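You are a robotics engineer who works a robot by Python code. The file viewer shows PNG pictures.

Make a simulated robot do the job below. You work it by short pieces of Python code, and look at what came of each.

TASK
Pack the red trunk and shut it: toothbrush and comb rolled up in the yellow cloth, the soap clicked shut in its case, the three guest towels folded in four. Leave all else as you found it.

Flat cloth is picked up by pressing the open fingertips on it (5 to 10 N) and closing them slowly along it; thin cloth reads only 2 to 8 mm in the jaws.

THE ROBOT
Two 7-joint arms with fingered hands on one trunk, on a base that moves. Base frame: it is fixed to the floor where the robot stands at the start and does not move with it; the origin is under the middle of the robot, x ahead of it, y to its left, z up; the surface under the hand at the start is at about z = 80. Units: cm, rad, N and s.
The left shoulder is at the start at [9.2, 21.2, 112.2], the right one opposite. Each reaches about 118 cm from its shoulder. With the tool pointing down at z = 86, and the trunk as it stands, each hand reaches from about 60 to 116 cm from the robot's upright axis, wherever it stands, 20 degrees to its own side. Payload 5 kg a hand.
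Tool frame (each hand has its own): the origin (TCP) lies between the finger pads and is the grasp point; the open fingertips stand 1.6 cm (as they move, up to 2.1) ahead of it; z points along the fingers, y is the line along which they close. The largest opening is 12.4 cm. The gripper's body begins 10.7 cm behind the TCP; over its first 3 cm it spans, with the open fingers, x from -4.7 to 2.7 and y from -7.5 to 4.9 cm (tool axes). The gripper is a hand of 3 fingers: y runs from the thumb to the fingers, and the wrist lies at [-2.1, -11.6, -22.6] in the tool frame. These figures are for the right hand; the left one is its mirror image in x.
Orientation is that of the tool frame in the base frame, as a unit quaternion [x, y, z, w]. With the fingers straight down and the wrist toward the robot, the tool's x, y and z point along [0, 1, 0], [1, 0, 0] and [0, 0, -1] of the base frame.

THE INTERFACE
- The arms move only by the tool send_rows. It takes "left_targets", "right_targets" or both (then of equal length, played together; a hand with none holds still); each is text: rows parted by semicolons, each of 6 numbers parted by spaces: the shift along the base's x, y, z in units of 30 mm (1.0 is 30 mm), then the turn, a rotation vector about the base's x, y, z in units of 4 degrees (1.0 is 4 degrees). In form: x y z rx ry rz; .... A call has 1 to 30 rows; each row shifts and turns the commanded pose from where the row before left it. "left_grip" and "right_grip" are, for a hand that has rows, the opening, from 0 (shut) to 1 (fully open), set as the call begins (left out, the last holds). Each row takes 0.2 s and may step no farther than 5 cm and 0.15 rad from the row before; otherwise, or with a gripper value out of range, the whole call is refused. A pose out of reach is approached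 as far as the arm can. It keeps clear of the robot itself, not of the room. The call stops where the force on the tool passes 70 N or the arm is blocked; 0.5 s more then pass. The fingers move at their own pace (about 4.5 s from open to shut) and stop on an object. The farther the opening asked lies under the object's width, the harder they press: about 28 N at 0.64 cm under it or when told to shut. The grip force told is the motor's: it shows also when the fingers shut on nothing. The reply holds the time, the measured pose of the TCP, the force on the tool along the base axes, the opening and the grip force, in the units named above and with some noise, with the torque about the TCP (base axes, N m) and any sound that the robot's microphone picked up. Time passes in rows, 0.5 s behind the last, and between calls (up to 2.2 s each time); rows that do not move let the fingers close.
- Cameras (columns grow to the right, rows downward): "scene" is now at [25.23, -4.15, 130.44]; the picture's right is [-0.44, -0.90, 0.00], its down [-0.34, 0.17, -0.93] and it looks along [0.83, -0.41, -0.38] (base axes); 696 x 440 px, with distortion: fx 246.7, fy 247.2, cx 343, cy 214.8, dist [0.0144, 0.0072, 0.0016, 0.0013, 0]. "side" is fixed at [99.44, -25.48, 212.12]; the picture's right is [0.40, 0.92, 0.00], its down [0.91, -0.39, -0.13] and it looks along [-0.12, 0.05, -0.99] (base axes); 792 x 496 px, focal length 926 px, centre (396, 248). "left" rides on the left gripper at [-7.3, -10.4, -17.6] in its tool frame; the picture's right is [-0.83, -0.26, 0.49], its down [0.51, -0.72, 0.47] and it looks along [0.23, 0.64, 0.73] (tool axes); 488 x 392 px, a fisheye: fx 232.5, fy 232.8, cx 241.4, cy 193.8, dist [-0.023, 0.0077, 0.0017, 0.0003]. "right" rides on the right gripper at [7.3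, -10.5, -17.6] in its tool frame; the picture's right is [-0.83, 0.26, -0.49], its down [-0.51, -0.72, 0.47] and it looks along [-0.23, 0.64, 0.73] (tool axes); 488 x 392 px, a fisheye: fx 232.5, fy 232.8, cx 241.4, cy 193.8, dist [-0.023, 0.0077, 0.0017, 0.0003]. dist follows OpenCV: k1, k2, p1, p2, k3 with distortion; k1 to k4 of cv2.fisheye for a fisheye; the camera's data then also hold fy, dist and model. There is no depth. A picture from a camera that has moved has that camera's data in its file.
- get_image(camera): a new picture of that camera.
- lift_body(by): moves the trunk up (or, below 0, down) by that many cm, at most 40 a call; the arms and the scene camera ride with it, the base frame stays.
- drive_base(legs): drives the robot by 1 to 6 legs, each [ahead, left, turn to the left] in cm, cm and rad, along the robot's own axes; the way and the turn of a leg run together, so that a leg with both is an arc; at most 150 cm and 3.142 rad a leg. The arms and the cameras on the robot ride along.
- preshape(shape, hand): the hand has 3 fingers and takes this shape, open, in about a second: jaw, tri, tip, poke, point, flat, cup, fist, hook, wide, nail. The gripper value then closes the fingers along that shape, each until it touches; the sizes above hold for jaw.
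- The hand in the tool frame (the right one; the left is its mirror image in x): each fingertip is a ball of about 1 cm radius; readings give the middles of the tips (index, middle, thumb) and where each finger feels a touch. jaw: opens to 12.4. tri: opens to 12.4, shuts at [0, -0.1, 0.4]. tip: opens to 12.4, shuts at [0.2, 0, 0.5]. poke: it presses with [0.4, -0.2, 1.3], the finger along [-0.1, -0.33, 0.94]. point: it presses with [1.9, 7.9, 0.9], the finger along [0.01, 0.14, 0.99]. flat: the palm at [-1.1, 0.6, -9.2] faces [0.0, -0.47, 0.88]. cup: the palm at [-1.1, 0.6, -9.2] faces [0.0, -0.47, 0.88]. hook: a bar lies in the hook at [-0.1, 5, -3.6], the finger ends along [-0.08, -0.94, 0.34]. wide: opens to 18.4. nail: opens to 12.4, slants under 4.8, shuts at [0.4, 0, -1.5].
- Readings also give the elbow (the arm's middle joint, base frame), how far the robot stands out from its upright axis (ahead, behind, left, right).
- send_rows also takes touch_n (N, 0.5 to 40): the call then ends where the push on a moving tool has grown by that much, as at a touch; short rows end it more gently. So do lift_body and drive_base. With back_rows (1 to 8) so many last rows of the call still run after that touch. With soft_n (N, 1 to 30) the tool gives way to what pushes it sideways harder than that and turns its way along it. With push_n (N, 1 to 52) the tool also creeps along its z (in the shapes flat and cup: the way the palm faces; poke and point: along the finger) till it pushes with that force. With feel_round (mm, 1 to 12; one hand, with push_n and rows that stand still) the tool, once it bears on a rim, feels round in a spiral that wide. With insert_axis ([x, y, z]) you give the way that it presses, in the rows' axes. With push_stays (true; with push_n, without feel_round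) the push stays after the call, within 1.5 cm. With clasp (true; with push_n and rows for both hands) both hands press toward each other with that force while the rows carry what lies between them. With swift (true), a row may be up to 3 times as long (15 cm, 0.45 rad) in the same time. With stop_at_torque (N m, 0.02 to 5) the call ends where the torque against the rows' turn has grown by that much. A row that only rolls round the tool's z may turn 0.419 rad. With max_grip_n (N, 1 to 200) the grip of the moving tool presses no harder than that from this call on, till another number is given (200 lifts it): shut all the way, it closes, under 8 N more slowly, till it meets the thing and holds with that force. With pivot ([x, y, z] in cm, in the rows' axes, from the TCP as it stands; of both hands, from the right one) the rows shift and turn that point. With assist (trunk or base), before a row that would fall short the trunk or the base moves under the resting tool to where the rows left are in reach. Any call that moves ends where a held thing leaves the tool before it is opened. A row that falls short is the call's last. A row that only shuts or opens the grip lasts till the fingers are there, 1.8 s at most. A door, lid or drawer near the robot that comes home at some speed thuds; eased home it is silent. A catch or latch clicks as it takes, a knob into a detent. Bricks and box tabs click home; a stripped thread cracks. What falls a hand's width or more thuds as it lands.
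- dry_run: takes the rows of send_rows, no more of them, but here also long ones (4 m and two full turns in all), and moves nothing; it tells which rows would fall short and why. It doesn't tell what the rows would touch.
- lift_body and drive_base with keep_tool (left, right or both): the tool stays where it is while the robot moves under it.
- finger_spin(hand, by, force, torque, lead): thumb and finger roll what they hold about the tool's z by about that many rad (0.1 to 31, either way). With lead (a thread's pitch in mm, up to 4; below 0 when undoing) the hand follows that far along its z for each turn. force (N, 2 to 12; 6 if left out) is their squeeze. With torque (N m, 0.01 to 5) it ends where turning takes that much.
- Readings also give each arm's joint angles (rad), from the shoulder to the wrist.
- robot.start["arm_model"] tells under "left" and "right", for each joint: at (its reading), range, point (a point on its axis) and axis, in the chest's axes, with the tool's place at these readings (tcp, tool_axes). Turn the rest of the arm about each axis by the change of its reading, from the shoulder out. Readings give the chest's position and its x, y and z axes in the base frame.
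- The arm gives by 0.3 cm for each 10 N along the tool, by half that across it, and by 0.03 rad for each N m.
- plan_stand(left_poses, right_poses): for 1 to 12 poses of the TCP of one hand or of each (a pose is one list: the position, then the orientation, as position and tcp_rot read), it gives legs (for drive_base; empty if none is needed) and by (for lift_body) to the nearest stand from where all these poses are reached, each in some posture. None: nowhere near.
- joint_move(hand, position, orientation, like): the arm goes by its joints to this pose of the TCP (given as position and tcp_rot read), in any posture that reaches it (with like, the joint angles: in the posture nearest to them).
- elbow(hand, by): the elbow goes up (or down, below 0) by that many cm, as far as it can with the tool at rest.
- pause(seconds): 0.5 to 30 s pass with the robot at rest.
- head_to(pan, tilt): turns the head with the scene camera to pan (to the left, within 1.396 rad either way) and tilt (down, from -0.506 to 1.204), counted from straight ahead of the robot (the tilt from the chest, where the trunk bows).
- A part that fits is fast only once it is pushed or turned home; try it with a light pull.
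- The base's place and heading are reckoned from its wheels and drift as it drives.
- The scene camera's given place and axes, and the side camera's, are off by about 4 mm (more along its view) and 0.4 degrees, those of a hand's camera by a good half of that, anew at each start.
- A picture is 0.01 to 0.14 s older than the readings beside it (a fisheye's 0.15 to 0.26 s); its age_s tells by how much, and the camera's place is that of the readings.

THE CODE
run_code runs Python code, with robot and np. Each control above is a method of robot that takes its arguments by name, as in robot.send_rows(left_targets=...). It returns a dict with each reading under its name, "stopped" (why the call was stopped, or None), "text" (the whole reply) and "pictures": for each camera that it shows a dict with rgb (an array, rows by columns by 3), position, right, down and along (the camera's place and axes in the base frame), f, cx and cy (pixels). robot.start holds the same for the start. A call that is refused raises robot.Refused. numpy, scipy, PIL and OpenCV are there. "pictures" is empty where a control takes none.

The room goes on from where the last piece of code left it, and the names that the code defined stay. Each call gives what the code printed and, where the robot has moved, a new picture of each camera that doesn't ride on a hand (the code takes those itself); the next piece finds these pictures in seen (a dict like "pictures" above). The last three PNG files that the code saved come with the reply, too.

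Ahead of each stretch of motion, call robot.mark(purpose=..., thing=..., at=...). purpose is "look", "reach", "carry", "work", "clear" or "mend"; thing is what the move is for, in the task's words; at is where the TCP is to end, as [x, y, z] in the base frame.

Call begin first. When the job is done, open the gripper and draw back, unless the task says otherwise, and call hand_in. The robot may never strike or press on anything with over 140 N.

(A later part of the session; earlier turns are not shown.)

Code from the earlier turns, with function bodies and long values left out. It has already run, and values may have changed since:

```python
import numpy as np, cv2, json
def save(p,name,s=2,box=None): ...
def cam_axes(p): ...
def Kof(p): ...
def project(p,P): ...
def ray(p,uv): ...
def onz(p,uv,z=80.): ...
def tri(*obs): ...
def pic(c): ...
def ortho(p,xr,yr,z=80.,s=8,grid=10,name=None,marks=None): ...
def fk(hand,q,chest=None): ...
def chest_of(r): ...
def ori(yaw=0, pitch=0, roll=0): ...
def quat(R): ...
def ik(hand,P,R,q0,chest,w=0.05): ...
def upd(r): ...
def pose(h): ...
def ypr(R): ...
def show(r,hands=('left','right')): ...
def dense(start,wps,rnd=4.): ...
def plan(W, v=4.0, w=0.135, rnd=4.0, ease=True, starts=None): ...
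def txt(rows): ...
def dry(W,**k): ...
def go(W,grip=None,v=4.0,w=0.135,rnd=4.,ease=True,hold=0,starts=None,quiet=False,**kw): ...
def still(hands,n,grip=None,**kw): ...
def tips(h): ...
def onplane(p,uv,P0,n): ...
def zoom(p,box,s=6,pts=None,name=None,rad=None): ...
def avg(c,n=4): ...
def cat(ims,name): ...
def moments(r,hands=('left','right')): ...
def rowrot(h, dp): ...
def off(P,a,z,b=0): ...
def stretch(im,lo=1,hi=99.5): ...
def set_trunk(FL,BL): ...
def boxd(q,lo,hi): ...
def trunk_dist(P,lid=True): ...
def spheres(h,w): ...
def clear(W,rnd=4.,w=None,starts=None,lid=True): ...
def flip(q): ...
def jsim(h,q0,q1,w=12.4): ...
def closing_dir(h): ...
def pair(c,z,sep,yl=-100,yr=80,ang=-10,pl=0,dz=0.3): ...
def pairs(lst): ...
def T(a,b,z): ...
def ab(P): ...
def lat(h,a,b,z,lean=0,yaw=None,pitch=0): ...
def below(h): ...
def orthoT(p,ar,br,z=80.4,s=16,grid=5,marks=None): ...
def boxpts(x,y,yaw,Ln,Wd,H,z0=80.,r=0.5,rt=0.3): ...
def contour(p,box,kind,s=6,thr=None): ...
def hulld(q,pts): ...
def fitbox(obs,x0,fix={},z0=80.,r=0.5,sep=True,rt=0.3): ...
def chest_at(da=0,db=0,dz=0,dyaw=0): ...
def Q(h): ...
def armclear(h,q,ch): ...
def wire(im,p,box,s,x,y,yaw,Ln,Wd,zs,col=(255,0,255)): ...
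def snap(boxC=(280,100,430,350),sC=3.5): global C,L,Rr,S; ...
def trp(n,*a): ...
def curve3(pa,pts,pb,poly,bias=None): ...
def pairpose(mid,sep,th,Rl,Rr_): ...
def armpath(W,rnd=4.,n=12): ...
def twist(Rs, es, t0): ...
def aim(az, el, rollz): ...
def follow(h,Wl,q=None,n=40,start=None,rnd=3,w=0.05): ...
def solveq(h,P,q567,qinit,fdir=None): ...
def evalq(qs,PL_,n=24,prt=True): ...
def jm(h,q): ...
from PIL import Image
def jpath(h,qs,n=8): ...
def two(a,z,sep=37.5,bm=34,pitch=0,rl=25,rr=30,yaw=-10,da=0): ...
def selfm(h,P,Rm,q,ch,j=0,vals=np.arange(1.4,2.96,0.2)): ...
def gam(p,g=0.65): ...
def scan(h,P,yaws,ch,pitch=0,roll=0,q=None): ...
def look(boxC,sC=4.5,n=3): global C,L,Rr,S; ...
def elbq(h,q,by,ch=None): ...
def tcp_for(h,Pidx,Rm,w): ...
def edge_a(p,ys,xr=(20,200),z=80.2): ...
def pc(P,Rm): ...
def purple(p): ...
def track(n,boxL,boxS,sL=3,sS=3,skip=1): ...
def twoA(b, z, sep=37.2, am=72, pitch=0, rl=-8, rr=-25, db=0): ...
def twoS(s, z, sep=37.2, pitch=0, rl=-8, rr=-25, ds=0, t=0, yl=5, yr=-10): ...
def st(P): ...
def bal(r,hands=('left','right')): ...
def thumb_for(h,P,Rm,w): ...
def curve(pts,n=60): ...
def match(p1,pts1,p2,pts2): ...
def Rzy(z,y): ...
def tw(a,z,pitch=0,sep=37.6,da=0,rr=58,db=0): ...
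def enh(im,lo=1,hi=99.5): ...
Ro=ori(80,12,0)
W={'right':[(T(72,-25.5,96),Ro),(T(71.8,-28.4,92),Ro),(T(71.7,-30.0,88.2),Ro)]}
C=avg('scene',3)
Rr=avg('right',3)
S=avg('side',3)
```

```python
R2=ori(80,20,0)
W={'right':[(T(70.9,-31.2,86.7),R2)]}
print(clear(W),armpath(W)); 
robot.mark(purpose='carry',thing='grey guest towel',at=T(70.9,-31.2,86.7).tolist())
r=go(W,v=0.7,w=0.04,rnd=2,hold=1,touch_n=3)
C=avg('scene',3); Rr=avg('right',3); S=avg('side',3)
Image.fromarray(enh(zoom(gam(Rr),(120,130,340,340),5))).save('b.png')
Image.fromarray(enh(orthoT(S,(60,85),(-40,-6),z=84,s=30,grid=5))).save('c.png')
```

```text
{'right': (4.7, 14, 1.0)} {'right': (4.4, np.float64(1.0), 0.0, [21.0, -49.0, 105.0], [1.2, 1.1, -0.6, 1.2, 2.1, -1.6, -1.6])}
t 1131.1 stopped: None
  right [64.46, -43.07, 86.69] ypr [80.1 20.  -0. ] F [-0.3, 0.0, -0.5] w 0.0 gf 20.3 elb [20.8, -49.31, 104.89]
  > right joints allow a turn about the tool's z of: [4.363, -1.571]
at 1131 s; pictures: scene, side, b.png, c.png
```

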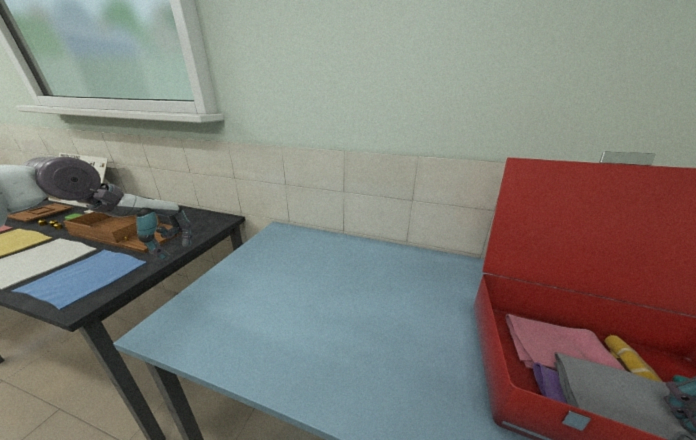

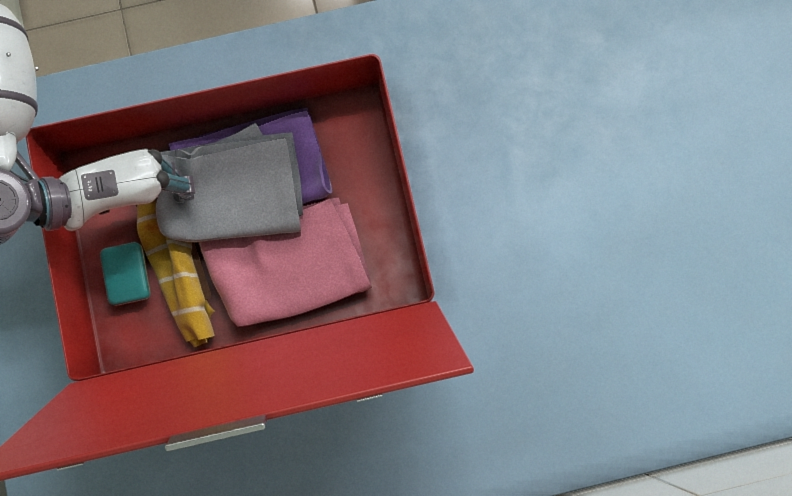

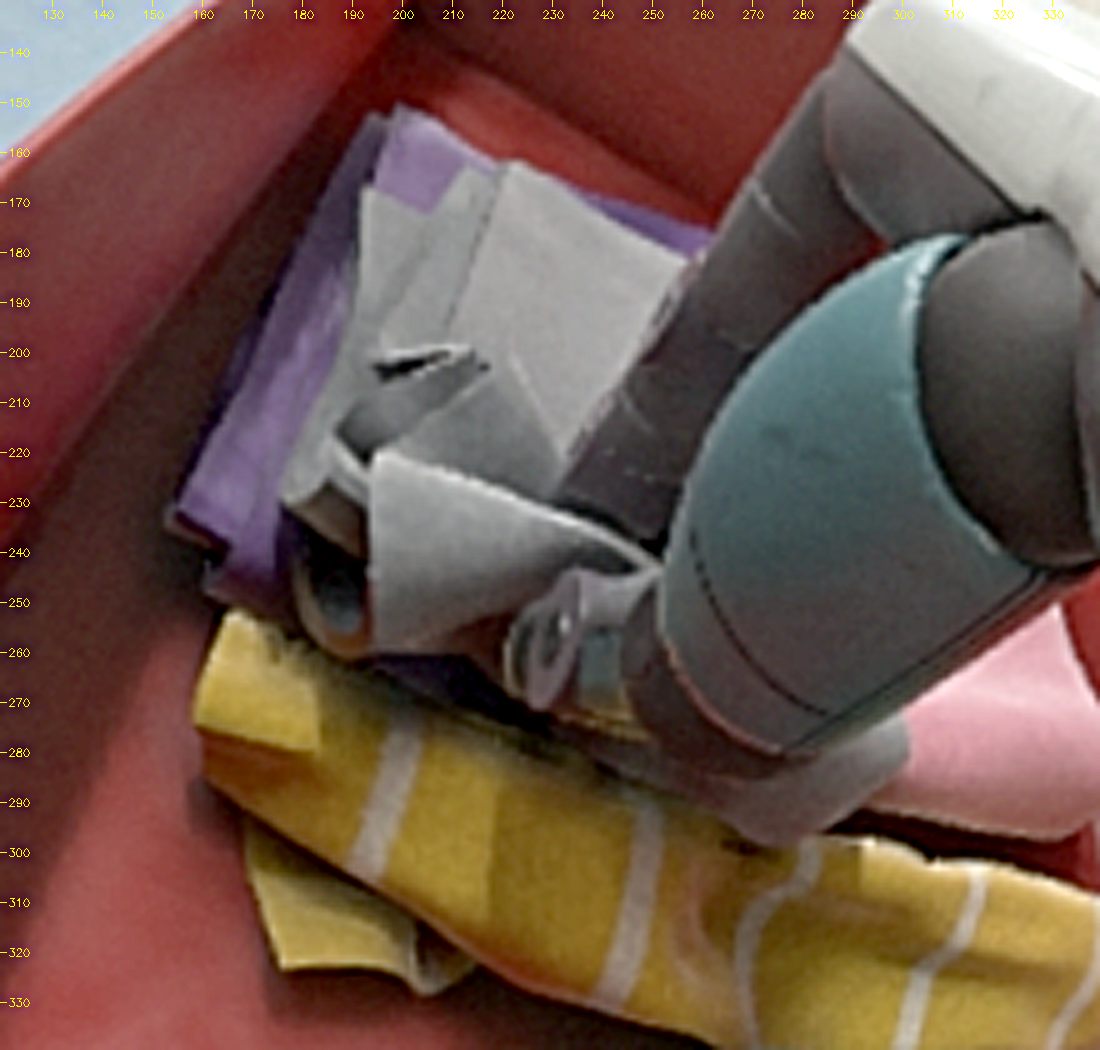

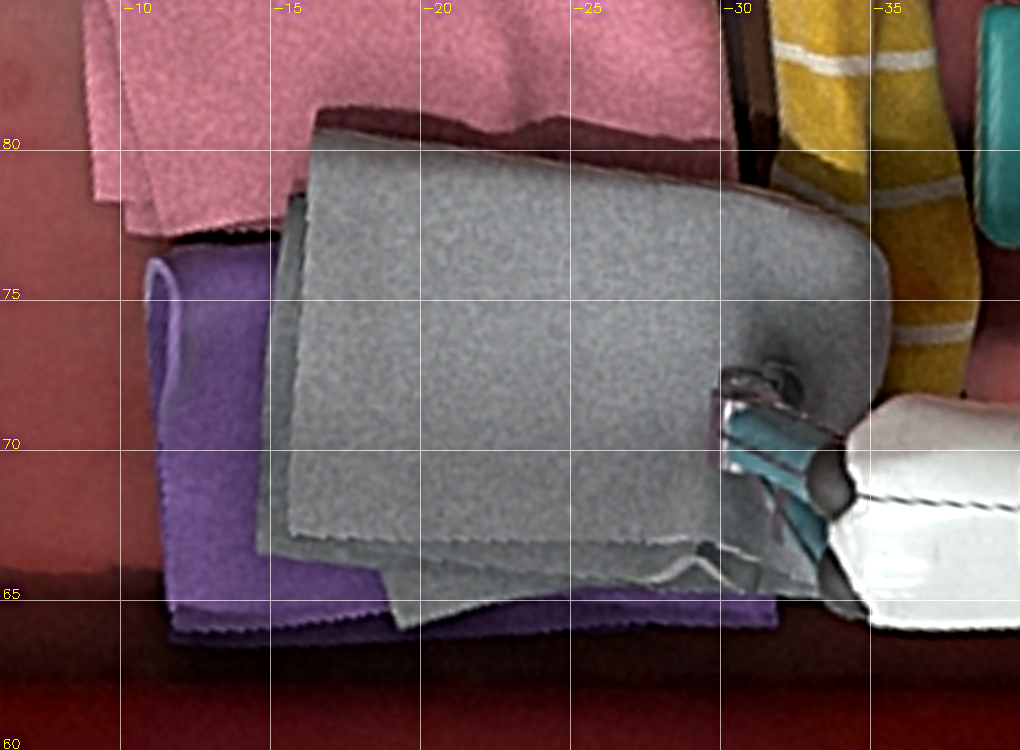

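```python
C=avg('scene',6); Rr=avg('right',6); S=avg('side',6)
Image.fromarray(enh(zoom(gam(Rr),(130,230,400,392),5))).save('b.png')
Image.fromarray(enh(orthoT(S,(62,96),(-47,-24),z=83,s=32,grid=5))).save('c.png')
Image.fromarray(enh(zoom(gam(C),(580,320,696,420),9))).save('a.png')
```

```text
at 1131 s; pictures: b.png, c.png, a.png
```

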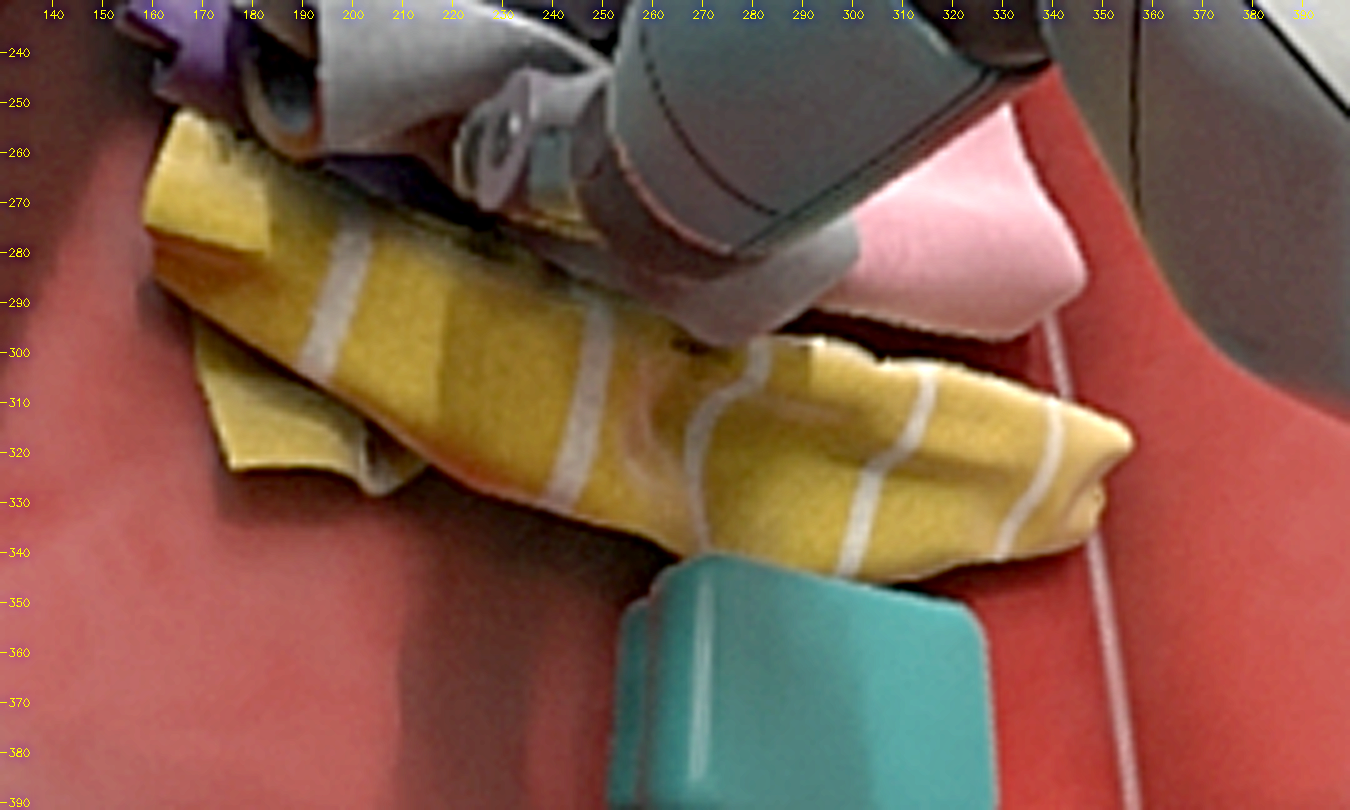

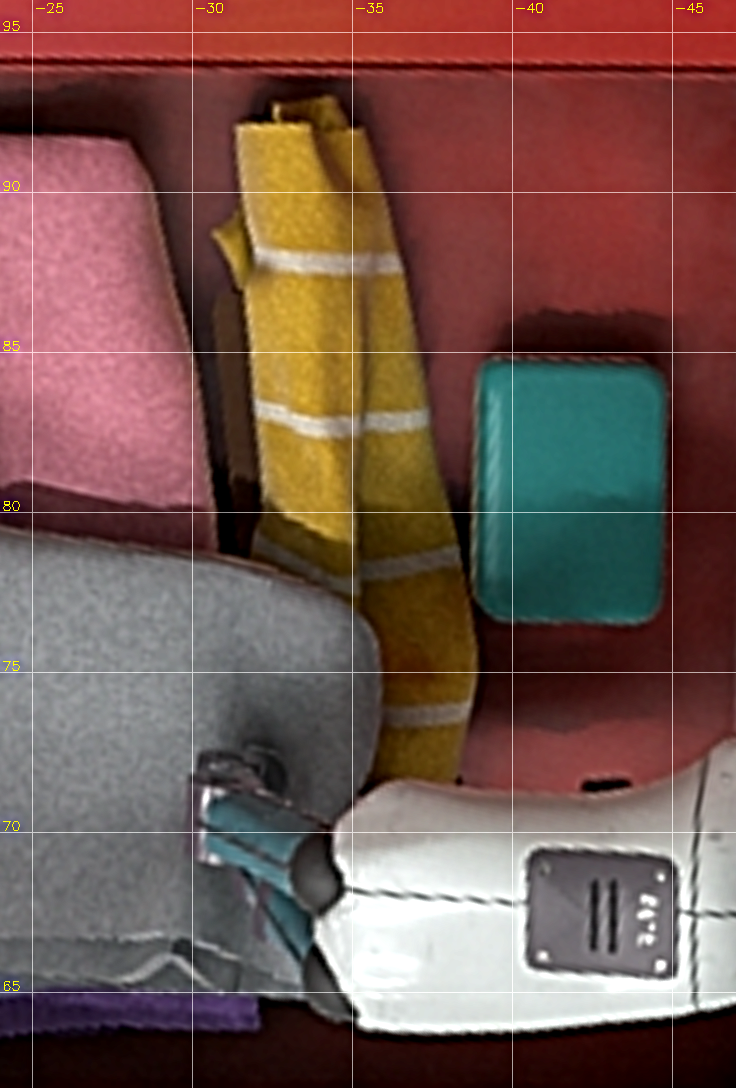

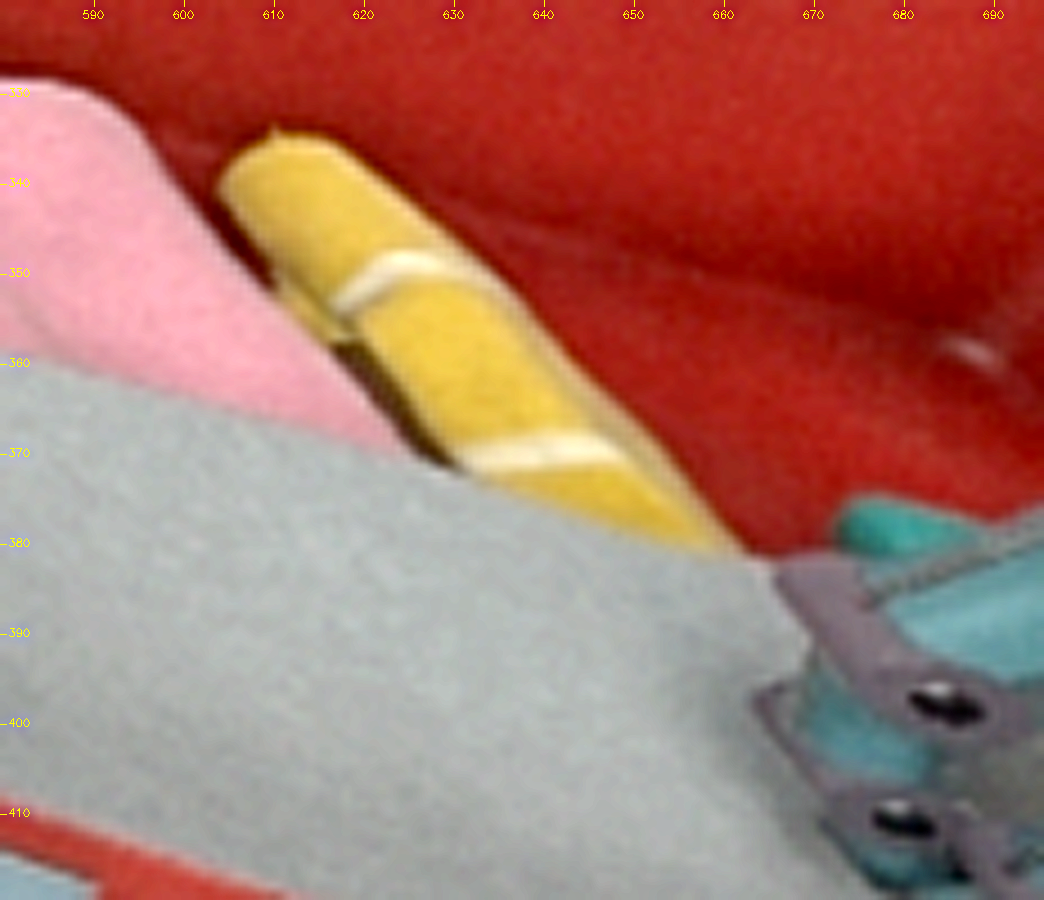

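```python
P0=robot.start['pictures']; print(P0.keys())
a=cv2.resize(P0['side']['rgb'],None,fx=1.6,fy=1.6); Image.fromarray(a).save('a.png')
S=avg('side',12)
z=zoom(gam(S),(170,220,240,350),9); Image.fromarray(z).save('b.png')
print(S['rgb'][270:300:4,196:210].astype(int))
```

```text
dict_keys(['scene', 'right', 'left', 'side'])
[[[ 80  60  33]
  [ 59  40  24]
  [ 61  42  30]
  [ 62  43  32]
  [ 62  42  31]
  [ 62  42  30]
  [ 61  42  32]
  [ 54  38  30]
  [ 44  30  27]
  [ 44  31  30]
  [ 42  28  27]
  [ 50  30  28]
  [ 93  63  61]
  [119  79  79]]

 [[162 149 130]
  [107  93  79]
  [ 62  46  35]
  [ 62  44  32]
  [ 63  44  32]
  [ 63  42  31]
  [ 62  43  31]
  [ 62  44  34]
  [ 57  41  34]
  [ 46  33  30]
  [ 46  34  33]
  [ 46  34  32]
  [ 48  31  29]
  [ 73  48  44]]

 [[157 129  70]
  [152 127  81]
  [117  96  64]
  [ 68  48  29]
  [ 62  44  30]
  [ 64  45  33]
  [ 62  43  32]
  [ 62  43  31]
  [ 61  43  32]
  [ 59  41  34]
  [ 51  37  33]
  [ 48  36  35]
  [ 47  36  35]
  [ 46  33  31]]

 [[172 138  64]
  [166 133  65]
  [157 128  73]
  [134 110  71]
  [ 74  53  30]
  [ 63  43  28]
  [ 65  46  33]
  [ 65  45  33]
  [ 64  44  32]
  [ 63  44  32]
  [ 62  45  35]
  [ 57  42  36]
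  [ 48  35  32]
  [ 47  35  34]]

 [[176 142  67]
  [174 140  66]
  [168 135  66]
  [164 135  77]
  [157 133  90]
  [ 84  62  35]
  [ 66  45  28]
  [ 70  48  35]
  [ 69  48  35]
  [ 68  47  35]
  [ 69  48  35]
  [ 69  49  37]
  [ 64  46  38]
  [ 48  33  29]]

 [[179 144  61]
  [183 148  66]
  [181 147  67]
  [174 141  67]
  [171 140  78]
  [159 134  86]
  [ 88  66  36]
  [ 65  44  25]
  [ 69  48  33]
  [ 70  49  35]
  [ 70  48  35]
  [ 70  48  34]
  [ 69  48  35]
  [ 67  47  38]]

 [[182 145  56]
  [181 144  57]
  [179 143  58]
  [179 143  61]
  [174 139  63]
  [171 138  70]
  [165 136  81]
  [120  95  56]
  [ 73  50  26]
  [ 69  47  31]
  [ 70  49  35]
  [ 70  49  36]
  [ 70  49  36]
  [ 70  49  37]]

 [[183 145  53]
  [184 147  56]
  [176 139  51]
  [177 140  54]
  [179 141  58]
  [176 139  60]
  [169 133  61]
  [162 130  70]
  [134 107  64]
  [ 78  54  27]
  [ 70  48  30]
  [ 69  47  35]
  [ 70  47  38]
  [ 70  47  41]]]
at 1131 s; pictures: a.png, b.png
```

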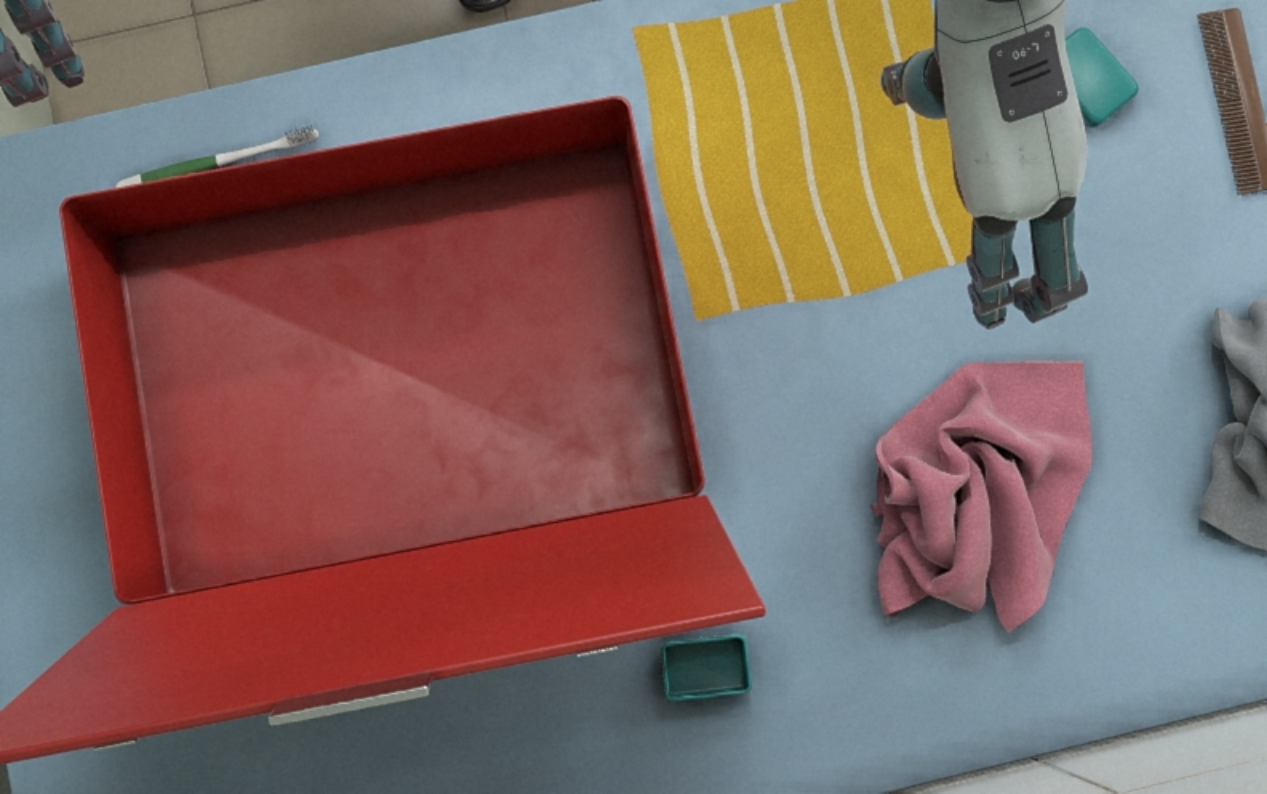

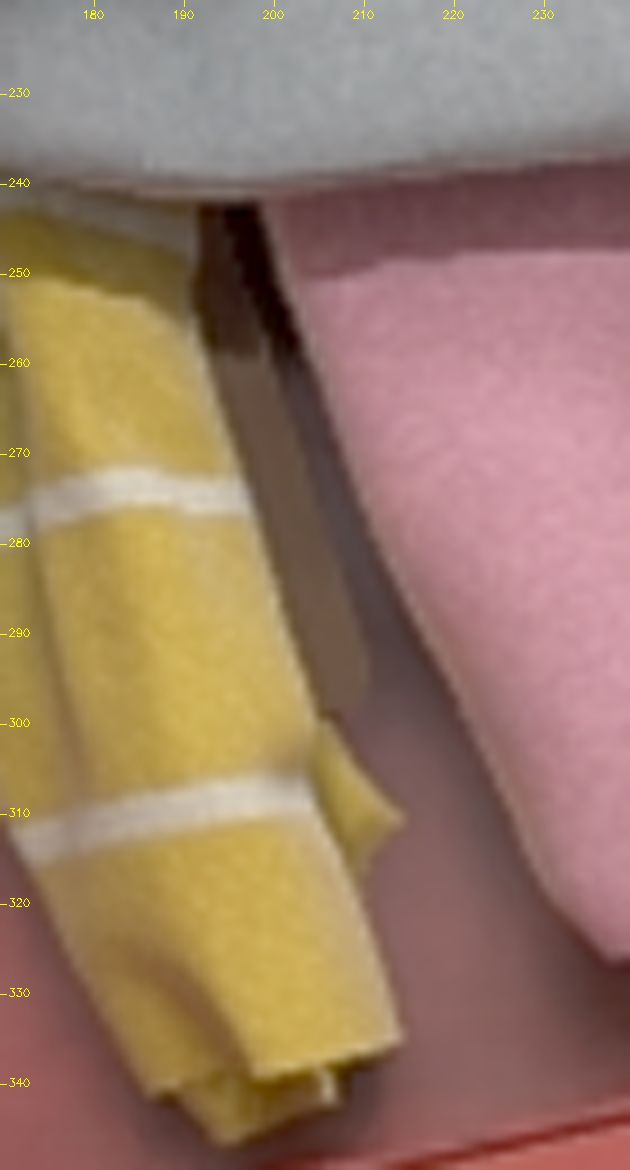

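```python
W={'right':[(T(71.2,-29.3,90),ori(80,16,0)),(T(71.2,-24.5,95),Ro),(T(71.2,-20.5,98.5),Ro)]}
print(clear(W),armpath(W)); 
robot.mark(purpose='mend',thing='comb and yellow cloth roll',at=T(71.2,-20.5,98.5).tolist())
r=go(W,v=1.5,rnd=2,hold=1)
C=avg('scene',6); Rr=avg('right',6); S=avg('side',8)
Image.fromarray(enh(zoom(gam(Rr),(60,250,330,392),5))).save('b.png')
Image.fromarray(zoom(gam(S),(120,140,250,350),5)).save('c.png')
Image.fromarray(enh(zoom(gam(C),(580,320,696,420),9))).save('a.png')
```

```text
{'right': (4.6, 14, 0.0)} {'right': (4.4, np.float64(0.0), 0.0, [23.0, -50.0, 108.0], [1.3, 1.1, -0.6, 1.5, 2.0, -1.5, -1.2])}
t 1133.9 stopped: None
  right [66.48, -32.52, 98.57] ypr [80.3 12.  -0.1] F [-0.4, -0.2, -1.2] w 0.0 gf 19.8 elb [22.7, -50.1, 108.39]
  > right joints allow a turn about the tool's z of: [3.84, -1.92]
at 1134 s; pictures: scene, side, b.png, c.png, a.png
```

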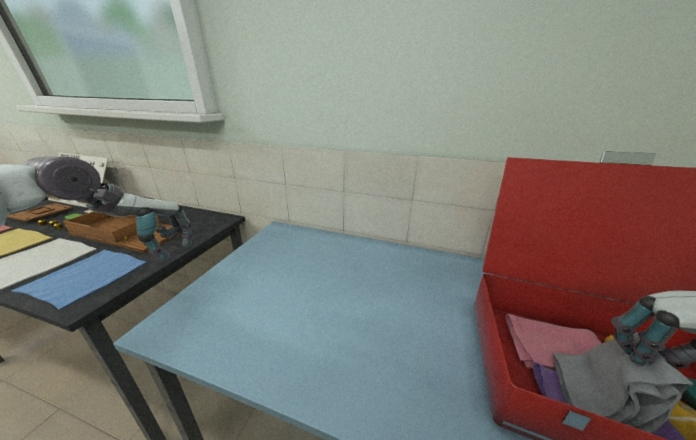

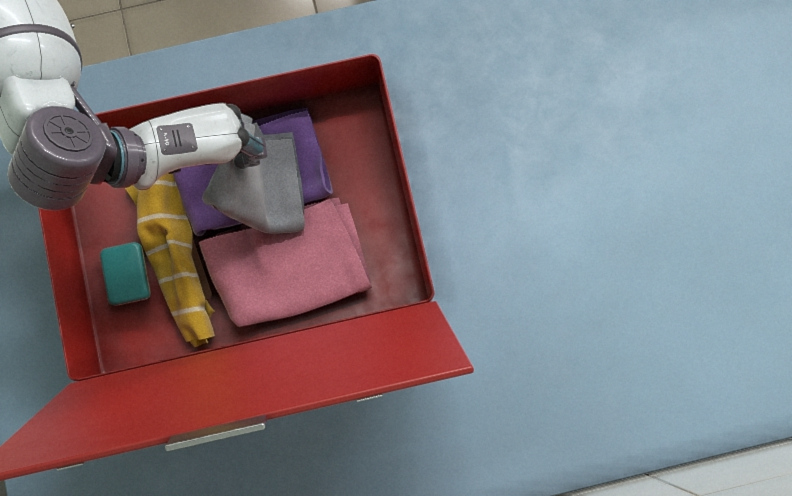

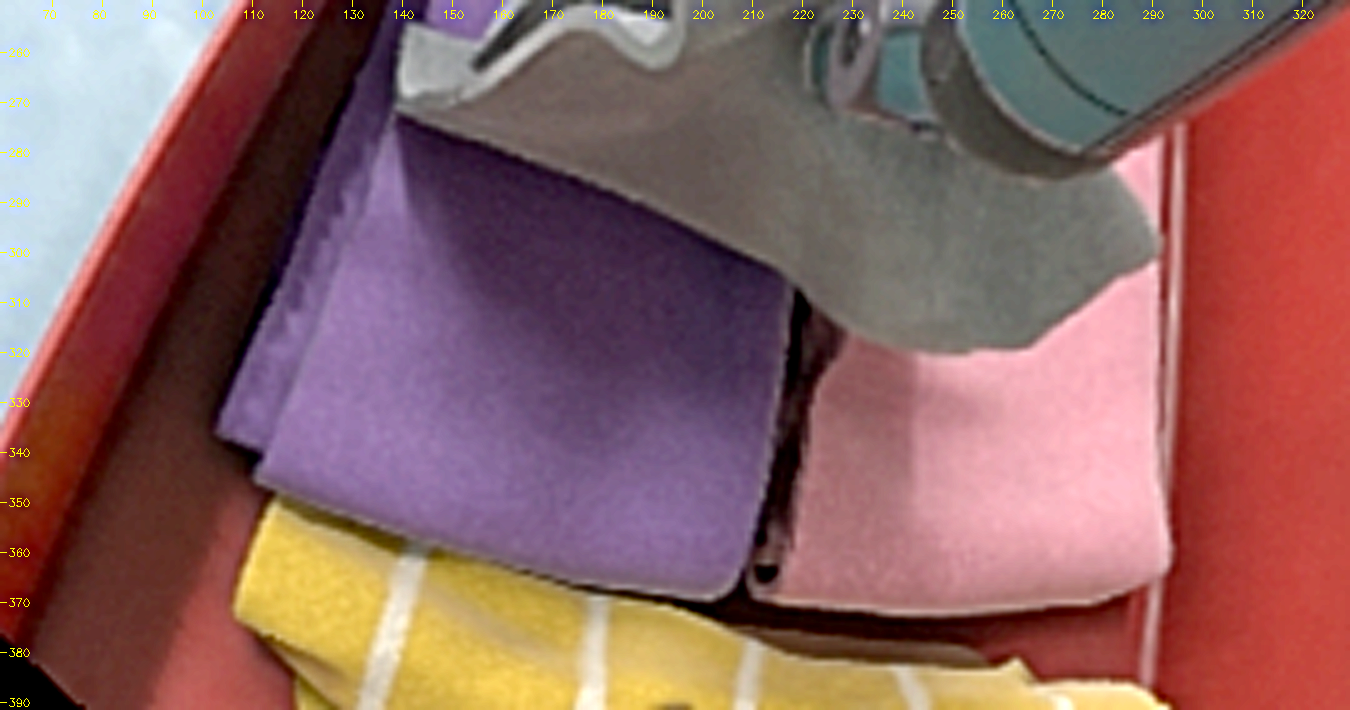

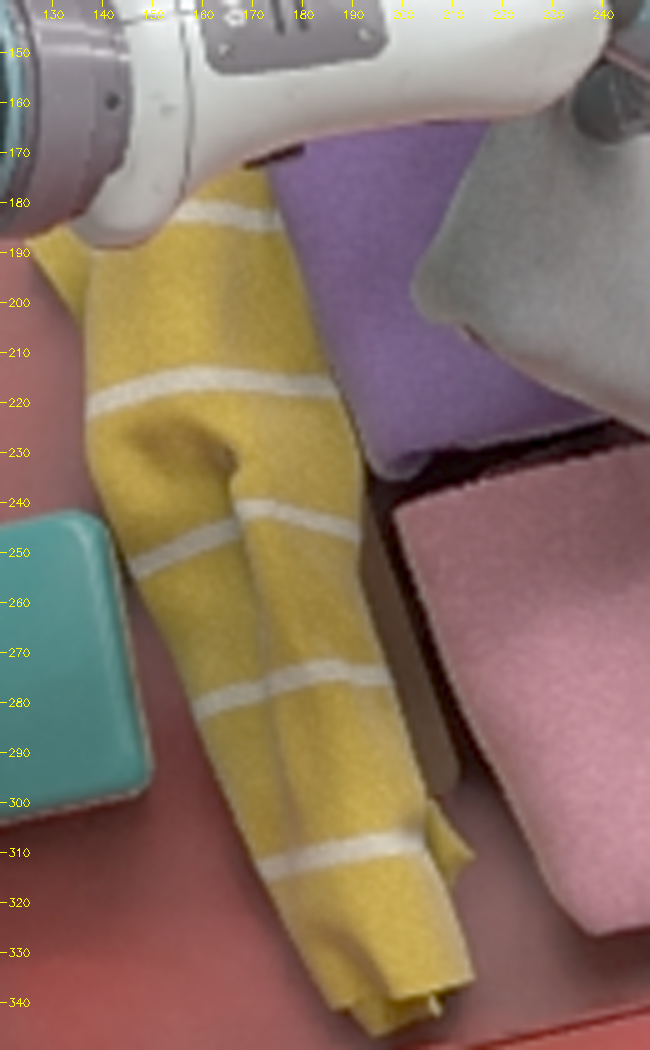

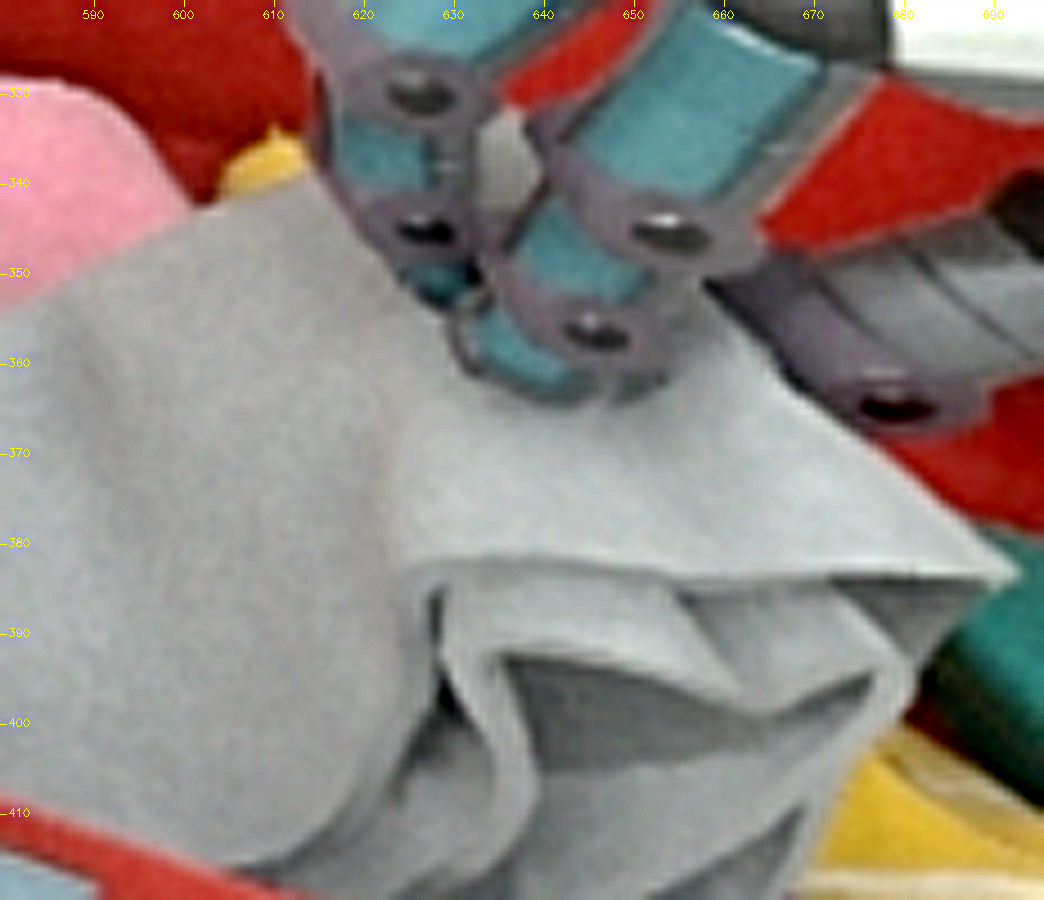

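```python
import linecache,re
ks=sorted([k for k in linecache.cache if re.fullmatch(r'code\d+',k)],key=lambda k:int(k[4:]))
print(len(ks),ks[:2],ks[-2:])
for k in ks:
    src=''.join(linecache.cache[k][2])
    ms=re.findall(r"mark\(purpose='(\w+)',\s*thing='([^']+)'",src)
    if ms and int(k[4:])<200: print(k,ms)
```

```text
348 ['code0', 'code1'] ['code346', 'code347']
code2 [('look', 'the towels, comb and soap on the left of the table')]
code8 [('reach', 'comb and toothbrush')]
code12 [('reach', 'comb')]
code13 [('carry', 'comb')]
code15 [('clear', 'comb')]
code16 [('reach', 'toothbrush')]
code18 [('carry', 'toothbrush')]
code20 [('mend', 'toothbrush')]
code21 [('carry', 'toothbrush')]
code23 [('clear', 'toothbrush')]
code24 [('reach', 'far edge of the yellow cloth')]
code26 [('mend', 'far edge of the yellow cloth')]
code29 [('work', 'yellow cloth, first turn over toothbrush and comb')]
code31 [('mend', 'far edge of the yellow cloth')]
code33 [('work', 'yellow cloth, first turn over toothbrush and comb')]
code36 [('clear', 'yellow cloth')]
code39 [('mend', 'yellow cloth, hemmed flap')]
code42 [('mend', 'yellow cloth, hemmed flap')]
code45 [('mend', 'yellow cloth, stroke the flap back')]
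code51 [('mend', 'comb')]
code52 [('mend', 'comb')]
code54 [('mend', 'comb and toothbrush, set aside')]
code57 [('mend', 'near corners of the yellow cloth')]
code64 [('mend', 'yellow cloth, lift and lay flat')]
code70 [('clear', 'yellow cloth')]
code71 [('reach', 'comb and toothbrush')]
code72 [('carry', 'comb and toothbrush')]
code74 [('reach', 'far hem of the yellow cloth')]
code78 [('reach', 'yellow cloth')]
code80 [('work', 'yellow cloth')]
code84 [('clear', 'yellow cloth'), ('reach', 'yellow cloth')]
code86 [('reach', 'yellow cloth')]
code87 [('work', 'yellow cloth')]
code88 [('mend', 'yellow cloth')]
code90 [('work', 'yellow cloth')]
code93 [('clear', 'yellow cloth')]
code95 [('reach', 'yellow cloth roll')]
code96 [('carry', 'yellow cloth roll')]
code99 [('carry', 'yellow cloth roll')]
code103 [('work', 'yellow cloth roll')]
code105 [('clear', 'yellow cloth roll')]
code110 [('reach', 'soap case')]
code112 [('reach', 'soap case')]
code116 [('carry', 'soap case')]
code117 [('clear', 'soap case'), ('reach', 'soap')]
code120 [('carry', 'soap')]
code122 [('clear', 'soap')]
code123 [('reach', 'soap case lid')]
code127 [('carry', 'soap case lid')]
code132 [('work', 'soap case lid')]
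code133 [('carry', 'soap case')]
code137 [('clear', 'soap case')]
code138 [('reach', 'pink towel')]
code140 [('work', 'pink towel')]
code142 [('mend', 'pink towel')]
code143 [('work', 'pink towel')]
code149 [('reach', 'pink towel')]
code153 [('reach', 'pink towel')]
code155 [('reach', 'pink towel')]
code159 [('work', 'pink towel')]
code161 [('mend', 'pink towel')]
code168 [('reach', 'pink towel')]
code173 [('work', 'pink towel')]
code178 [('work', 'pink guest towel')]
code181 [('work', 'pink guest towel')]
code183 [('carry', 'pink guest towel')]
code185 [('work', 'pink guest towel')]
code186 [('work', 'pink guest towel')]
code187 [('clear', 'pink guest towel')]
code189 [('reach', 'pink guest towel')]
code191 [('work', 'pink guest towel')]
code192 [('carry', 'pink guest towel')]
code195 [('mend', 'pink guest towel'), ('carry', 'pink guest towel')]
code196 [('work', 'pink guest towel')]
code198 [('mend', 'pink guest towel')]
at 1134 s; pictures: none, as the robot has not moved
```

```python
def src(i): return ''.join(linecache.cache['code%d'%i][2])
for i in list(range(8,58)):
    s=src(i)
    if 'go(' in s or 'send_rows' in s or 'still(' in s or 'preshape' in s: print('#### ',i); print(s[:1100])
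```

```text
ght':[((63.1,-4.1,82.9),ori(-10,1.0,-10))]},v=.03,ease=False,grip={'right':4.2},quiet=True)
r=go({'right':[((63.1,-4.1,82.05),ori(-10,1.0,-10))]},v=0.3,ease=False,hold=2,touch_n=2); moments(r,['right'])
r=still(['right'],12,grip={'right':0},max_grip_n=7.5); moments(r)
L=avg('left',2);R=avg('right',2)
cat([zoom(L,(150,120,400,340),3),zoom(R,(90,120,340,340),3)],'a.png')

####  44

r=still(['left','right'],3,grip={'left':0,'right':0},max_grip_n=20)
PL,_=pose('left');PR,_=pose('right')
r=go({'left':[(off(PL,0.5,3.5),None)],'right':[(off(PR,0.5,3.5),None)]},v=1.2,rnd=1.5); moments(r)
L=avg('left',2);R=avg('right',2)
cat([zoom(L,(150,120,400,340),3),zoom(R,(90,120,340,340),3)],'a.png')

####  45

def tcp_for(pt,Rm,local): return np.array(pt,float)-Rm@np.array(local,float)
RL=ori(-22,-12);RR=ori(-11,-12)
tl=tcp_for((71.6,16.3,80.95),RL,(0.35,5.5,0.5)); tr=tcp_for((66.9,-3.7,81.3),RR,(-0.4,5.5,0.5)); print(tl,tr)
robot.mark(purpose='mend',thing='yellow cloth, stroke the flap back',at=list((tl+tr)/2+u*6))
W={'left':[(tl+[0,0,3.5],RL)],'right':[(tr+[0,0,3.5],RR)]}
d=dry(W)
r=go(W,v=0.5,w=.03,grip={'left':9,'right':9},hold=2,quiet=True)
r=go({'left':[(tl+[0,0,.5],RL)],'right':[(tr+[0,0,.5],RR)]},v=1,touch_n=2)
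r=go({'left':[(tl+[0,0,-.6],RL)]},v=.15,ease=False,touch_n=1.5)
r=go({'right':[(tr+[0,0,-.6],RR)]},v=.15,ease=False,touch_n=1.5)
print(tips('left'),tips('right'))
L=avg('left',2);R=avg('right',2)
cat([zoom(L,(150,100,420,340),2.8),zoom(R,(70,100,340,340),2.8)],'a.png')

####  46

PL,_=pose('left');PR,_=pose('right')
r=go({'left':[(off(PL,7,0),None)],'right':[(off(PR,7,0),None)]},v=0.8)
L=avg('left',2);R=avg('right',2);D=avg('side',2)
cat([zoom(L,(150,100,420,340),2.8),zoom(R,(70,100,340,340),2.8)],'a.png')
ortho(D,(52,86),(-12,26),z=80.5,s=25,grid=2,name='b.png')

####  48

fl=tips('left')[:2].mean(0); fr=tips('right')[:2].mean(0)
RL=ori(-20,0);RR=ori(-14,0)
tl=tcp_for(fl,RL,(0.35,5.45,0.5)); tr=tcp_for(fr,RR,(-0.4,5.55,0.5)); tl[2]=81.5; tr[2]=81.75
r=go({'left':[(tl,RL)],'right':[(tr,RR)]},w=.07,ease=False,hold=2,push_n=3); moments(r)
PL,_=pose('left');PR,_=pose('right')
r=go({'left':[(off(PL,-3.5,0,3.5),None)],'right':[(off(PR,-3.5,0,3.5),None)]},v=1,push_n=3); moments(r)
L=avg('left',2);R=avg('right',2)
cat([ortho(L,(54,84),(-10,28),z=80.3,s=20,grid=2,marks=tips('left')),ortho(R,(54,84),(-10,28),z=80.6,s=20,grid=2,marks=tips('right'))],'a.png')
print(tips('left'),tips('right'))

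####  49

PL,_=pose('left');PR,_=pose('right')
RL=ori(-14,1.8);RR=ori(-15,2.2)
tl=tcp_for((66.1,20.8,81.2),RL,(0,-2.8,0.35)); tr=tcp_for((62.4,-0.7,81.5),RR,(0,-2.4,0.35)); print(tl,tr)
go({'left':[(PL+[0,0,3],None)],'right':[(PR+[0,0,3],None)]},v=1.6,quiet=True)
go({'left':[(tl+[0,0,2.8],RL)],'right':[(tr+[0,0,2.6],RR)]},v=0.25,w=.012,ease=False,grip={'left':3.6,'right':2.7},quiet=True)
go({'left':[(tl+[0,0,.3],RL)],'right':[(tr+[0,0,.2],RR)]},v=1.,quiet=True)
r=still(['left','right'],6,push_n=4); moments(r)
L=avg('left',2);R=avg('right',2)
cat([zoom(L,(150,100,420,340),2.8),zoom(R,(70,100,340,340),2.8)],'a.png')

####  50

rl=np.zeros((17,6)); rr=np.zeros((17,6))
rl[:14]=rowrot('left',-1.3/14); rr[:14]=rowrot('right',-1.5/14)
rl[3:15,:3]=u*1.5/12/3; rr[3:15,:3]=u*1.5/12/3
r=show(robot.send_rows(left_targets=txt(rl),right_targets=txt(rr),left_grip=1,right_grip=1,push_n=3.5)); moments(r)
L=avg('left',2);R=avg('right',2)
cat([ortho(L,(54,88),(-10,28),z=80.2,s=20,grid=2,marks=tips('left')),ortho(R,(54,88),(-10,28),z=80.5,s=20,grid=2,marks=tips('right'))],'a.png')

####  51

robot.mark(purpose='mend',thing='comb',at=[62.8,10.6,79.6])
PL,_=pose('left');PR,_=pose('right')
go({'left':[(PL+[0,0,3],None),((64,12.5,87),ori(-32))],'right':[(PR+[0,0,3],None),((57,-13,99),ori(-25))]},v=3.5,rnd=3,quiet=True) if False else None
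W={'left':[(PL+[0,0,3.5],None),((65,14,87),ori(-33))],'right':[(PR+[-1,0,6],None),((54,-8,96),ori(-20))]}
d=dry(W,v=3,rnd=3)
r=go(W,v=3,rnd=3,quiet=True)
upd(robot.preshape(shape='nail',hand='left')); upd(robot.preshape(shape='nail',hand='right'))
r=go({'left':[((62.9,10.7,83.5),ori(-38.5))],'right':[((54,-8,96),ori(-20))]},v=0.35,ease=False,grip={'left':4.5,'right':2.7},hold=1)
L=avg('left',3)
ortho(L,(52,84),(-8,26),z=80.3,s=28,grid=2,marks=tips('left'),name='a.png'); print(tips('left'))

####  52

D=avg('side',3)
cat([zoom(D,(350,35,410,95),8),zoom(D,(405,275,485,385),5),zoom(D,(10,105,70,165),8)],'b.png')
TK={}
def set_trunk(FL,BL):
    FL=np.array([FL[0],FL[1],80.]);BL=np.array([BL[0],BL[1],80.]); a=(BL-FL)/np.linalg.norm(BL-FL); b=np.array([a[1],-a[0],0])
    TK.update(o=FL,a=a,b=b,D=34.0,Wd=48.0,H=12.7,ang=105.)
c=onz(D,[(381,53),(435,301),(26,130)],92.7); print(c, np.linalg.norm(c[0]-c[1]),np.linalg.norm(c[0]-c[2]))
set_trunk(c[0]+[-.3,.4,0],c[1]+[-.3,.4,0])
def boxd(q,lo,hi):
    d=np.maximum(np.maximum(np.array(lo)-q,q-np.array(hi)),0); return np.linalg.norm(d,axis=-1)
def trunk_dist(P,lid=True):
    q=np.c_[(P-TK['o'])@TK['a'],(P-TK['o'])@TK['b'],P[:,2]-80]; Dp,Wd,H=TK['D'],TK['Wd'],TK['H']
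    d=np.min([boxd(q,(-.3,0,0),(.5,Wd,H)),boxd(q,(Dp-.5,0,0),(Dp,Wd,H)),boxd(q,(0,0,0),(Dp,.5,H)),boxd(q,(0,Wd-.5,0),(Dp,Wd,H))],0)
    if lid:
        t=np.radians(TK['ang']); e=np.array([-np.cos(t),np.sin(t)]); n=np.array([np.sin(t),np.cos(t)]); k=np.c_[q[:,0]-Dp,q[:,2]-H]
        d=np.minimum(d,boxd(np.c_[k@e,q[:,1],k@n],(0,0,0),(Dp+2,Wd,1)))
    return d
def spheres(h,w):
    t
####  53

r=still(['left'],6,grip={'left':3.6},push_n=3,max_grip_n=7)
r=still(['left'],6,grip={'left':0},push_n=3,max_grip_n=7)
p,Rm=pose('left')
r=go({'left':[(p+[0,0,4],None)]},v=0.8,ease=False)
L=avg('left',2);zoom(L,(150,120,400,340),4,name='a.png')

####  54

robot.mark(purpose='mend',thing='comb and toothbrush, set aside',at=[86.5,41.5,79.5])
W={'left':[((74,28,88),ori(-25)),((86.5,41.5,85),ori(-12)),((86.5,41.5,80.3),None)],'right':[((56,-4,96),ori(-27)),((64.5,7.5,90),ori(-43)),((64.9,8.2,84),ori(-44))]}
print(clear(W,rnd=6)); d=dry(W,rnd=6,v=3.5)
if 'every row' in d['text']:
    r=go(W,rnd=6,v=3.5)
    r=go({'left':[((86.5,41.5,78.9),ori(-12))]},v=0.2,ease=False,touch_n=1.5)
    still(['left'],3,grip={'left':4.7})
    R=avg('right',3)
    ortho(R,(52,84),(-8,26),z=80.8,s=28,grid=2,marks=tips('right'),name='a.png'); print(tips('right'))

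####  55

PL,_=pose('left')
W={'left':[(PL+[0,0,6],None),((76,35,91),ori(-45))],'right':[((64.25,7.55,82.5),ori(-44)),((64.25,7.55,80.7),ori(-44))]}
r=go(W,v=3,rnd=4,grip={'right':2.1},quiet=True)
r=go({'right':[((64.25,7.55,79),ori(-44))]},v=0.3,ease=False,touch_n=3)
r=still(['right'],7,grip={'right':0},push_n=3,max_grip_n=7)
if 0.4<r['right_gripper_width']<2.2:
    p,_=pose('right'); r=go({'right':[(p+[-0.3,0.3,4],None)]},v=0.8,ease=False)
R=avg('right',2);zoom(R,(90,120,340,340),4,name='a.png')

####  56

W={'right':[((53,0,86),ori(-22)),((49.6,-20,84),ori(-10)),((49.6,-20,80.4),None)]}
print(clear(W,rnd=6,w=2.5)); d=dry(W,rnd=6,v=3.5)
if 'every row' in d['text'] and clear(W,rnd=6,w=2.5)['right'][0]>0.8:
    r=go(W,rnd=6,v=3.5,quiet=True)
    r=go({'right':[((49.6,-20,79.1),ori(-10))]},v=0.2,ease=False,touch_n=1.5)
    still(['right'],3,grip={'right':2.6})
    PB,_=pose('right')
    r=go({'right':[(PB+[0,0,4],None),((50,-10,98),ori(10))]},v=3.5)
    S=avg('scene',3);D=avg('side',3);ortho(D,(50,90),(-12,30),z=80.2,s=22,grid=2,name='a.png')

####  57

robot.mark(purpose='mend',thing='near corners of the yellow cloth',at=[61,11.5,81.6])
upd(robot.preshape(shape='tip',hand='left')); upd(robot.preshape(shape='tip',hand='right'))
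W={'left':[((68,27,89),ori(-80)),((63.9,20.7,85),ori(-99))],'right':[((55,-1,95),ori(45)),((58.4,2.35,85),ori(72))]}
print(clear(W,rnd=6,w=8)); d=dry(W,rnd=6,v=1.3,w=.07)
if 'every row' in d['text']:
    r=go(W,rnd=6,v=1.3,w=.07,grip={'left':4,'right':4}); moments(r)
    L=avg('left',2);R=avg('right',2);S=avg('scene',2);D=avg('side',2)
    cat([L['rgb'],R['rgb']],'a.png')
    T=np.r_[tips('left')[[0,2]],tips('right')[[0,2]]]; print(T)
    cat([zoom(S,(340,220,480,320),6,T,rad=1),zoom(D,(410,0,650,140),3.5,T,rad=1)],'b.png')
at 1134 s; pictures: none, as the robot has not moved
```

```python
W={'right':[(T(71.6,-15.5,106.8),Ro),(T(74,-6.5,106),Ro),(T(74.3,-4.9,103.2),Ro)]}
print(clear(W),armpath(W))
robot.mark(purpose='mend',thing='grey guest towel',at=T(71,-25.3,87.5).tolist())
r=go(W,v=1.4,rnd=3,hold=3)
W={'right':[(T(74.3,-5.1,101.4),Ro),(T(72.2,-7.2,101.0),Ro),(T(71,-10,100.6),Ro),(T(71.2,-13.4,100.5),Ro)]}
r=go(W,v=0.8,rnd=1.5,hold=1)
C=avg('scene',3); Rr=avg('right',3); S=avg('side',2)
Image.fromarray(enh(zoom(gam(C),(490,260,660,430),6))).save('a.png')
Image.fromarray(enh(zoom(gam(Rr),(90,180,320,360),5))).save('b.png')
Image.fromarray(enh(zoom(gam(S),(220,70,380,250),6))).save('c.png')
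```

```text
{'right': (9.7, 1, 3.0)} {'right': (14.4, np.float64(3.0), 0.0, [32.0, -45.0, 107.0], [1.5, 0.9, -0.7, 1.6, 1.9, -1.5, -0.9])}
t 1138.1 stopped: None
  right [72.33, -17.81, 103.13] ypr [79.8 12.2  0. ] F [-0.4, -0.3, -1.2] w 0.0 gf 20.2 elb [31.8, -45.49, 107.1]
  > left_mean force: [-0.71, -0.11, 0.16]
  > right_mean force: [-0.2, -0.16, -1.42]
  > right joints allow a turn about the tool's z of: [3.665, -2.269]
t 1141.7 stopped: None
  right [67.8, -25.51, 100.48] ypr [79.8 11.8  0.4] F [-0.4, -0.1, -1.5] w 0.0 gf 20.3 elb [25.29, -48.9, 107.59]
  > right joints allow a turn about the tool's z of: [3.665, -2.094]
at 1142 s; pictures: scene, side, a.png, b.png, c.png
```

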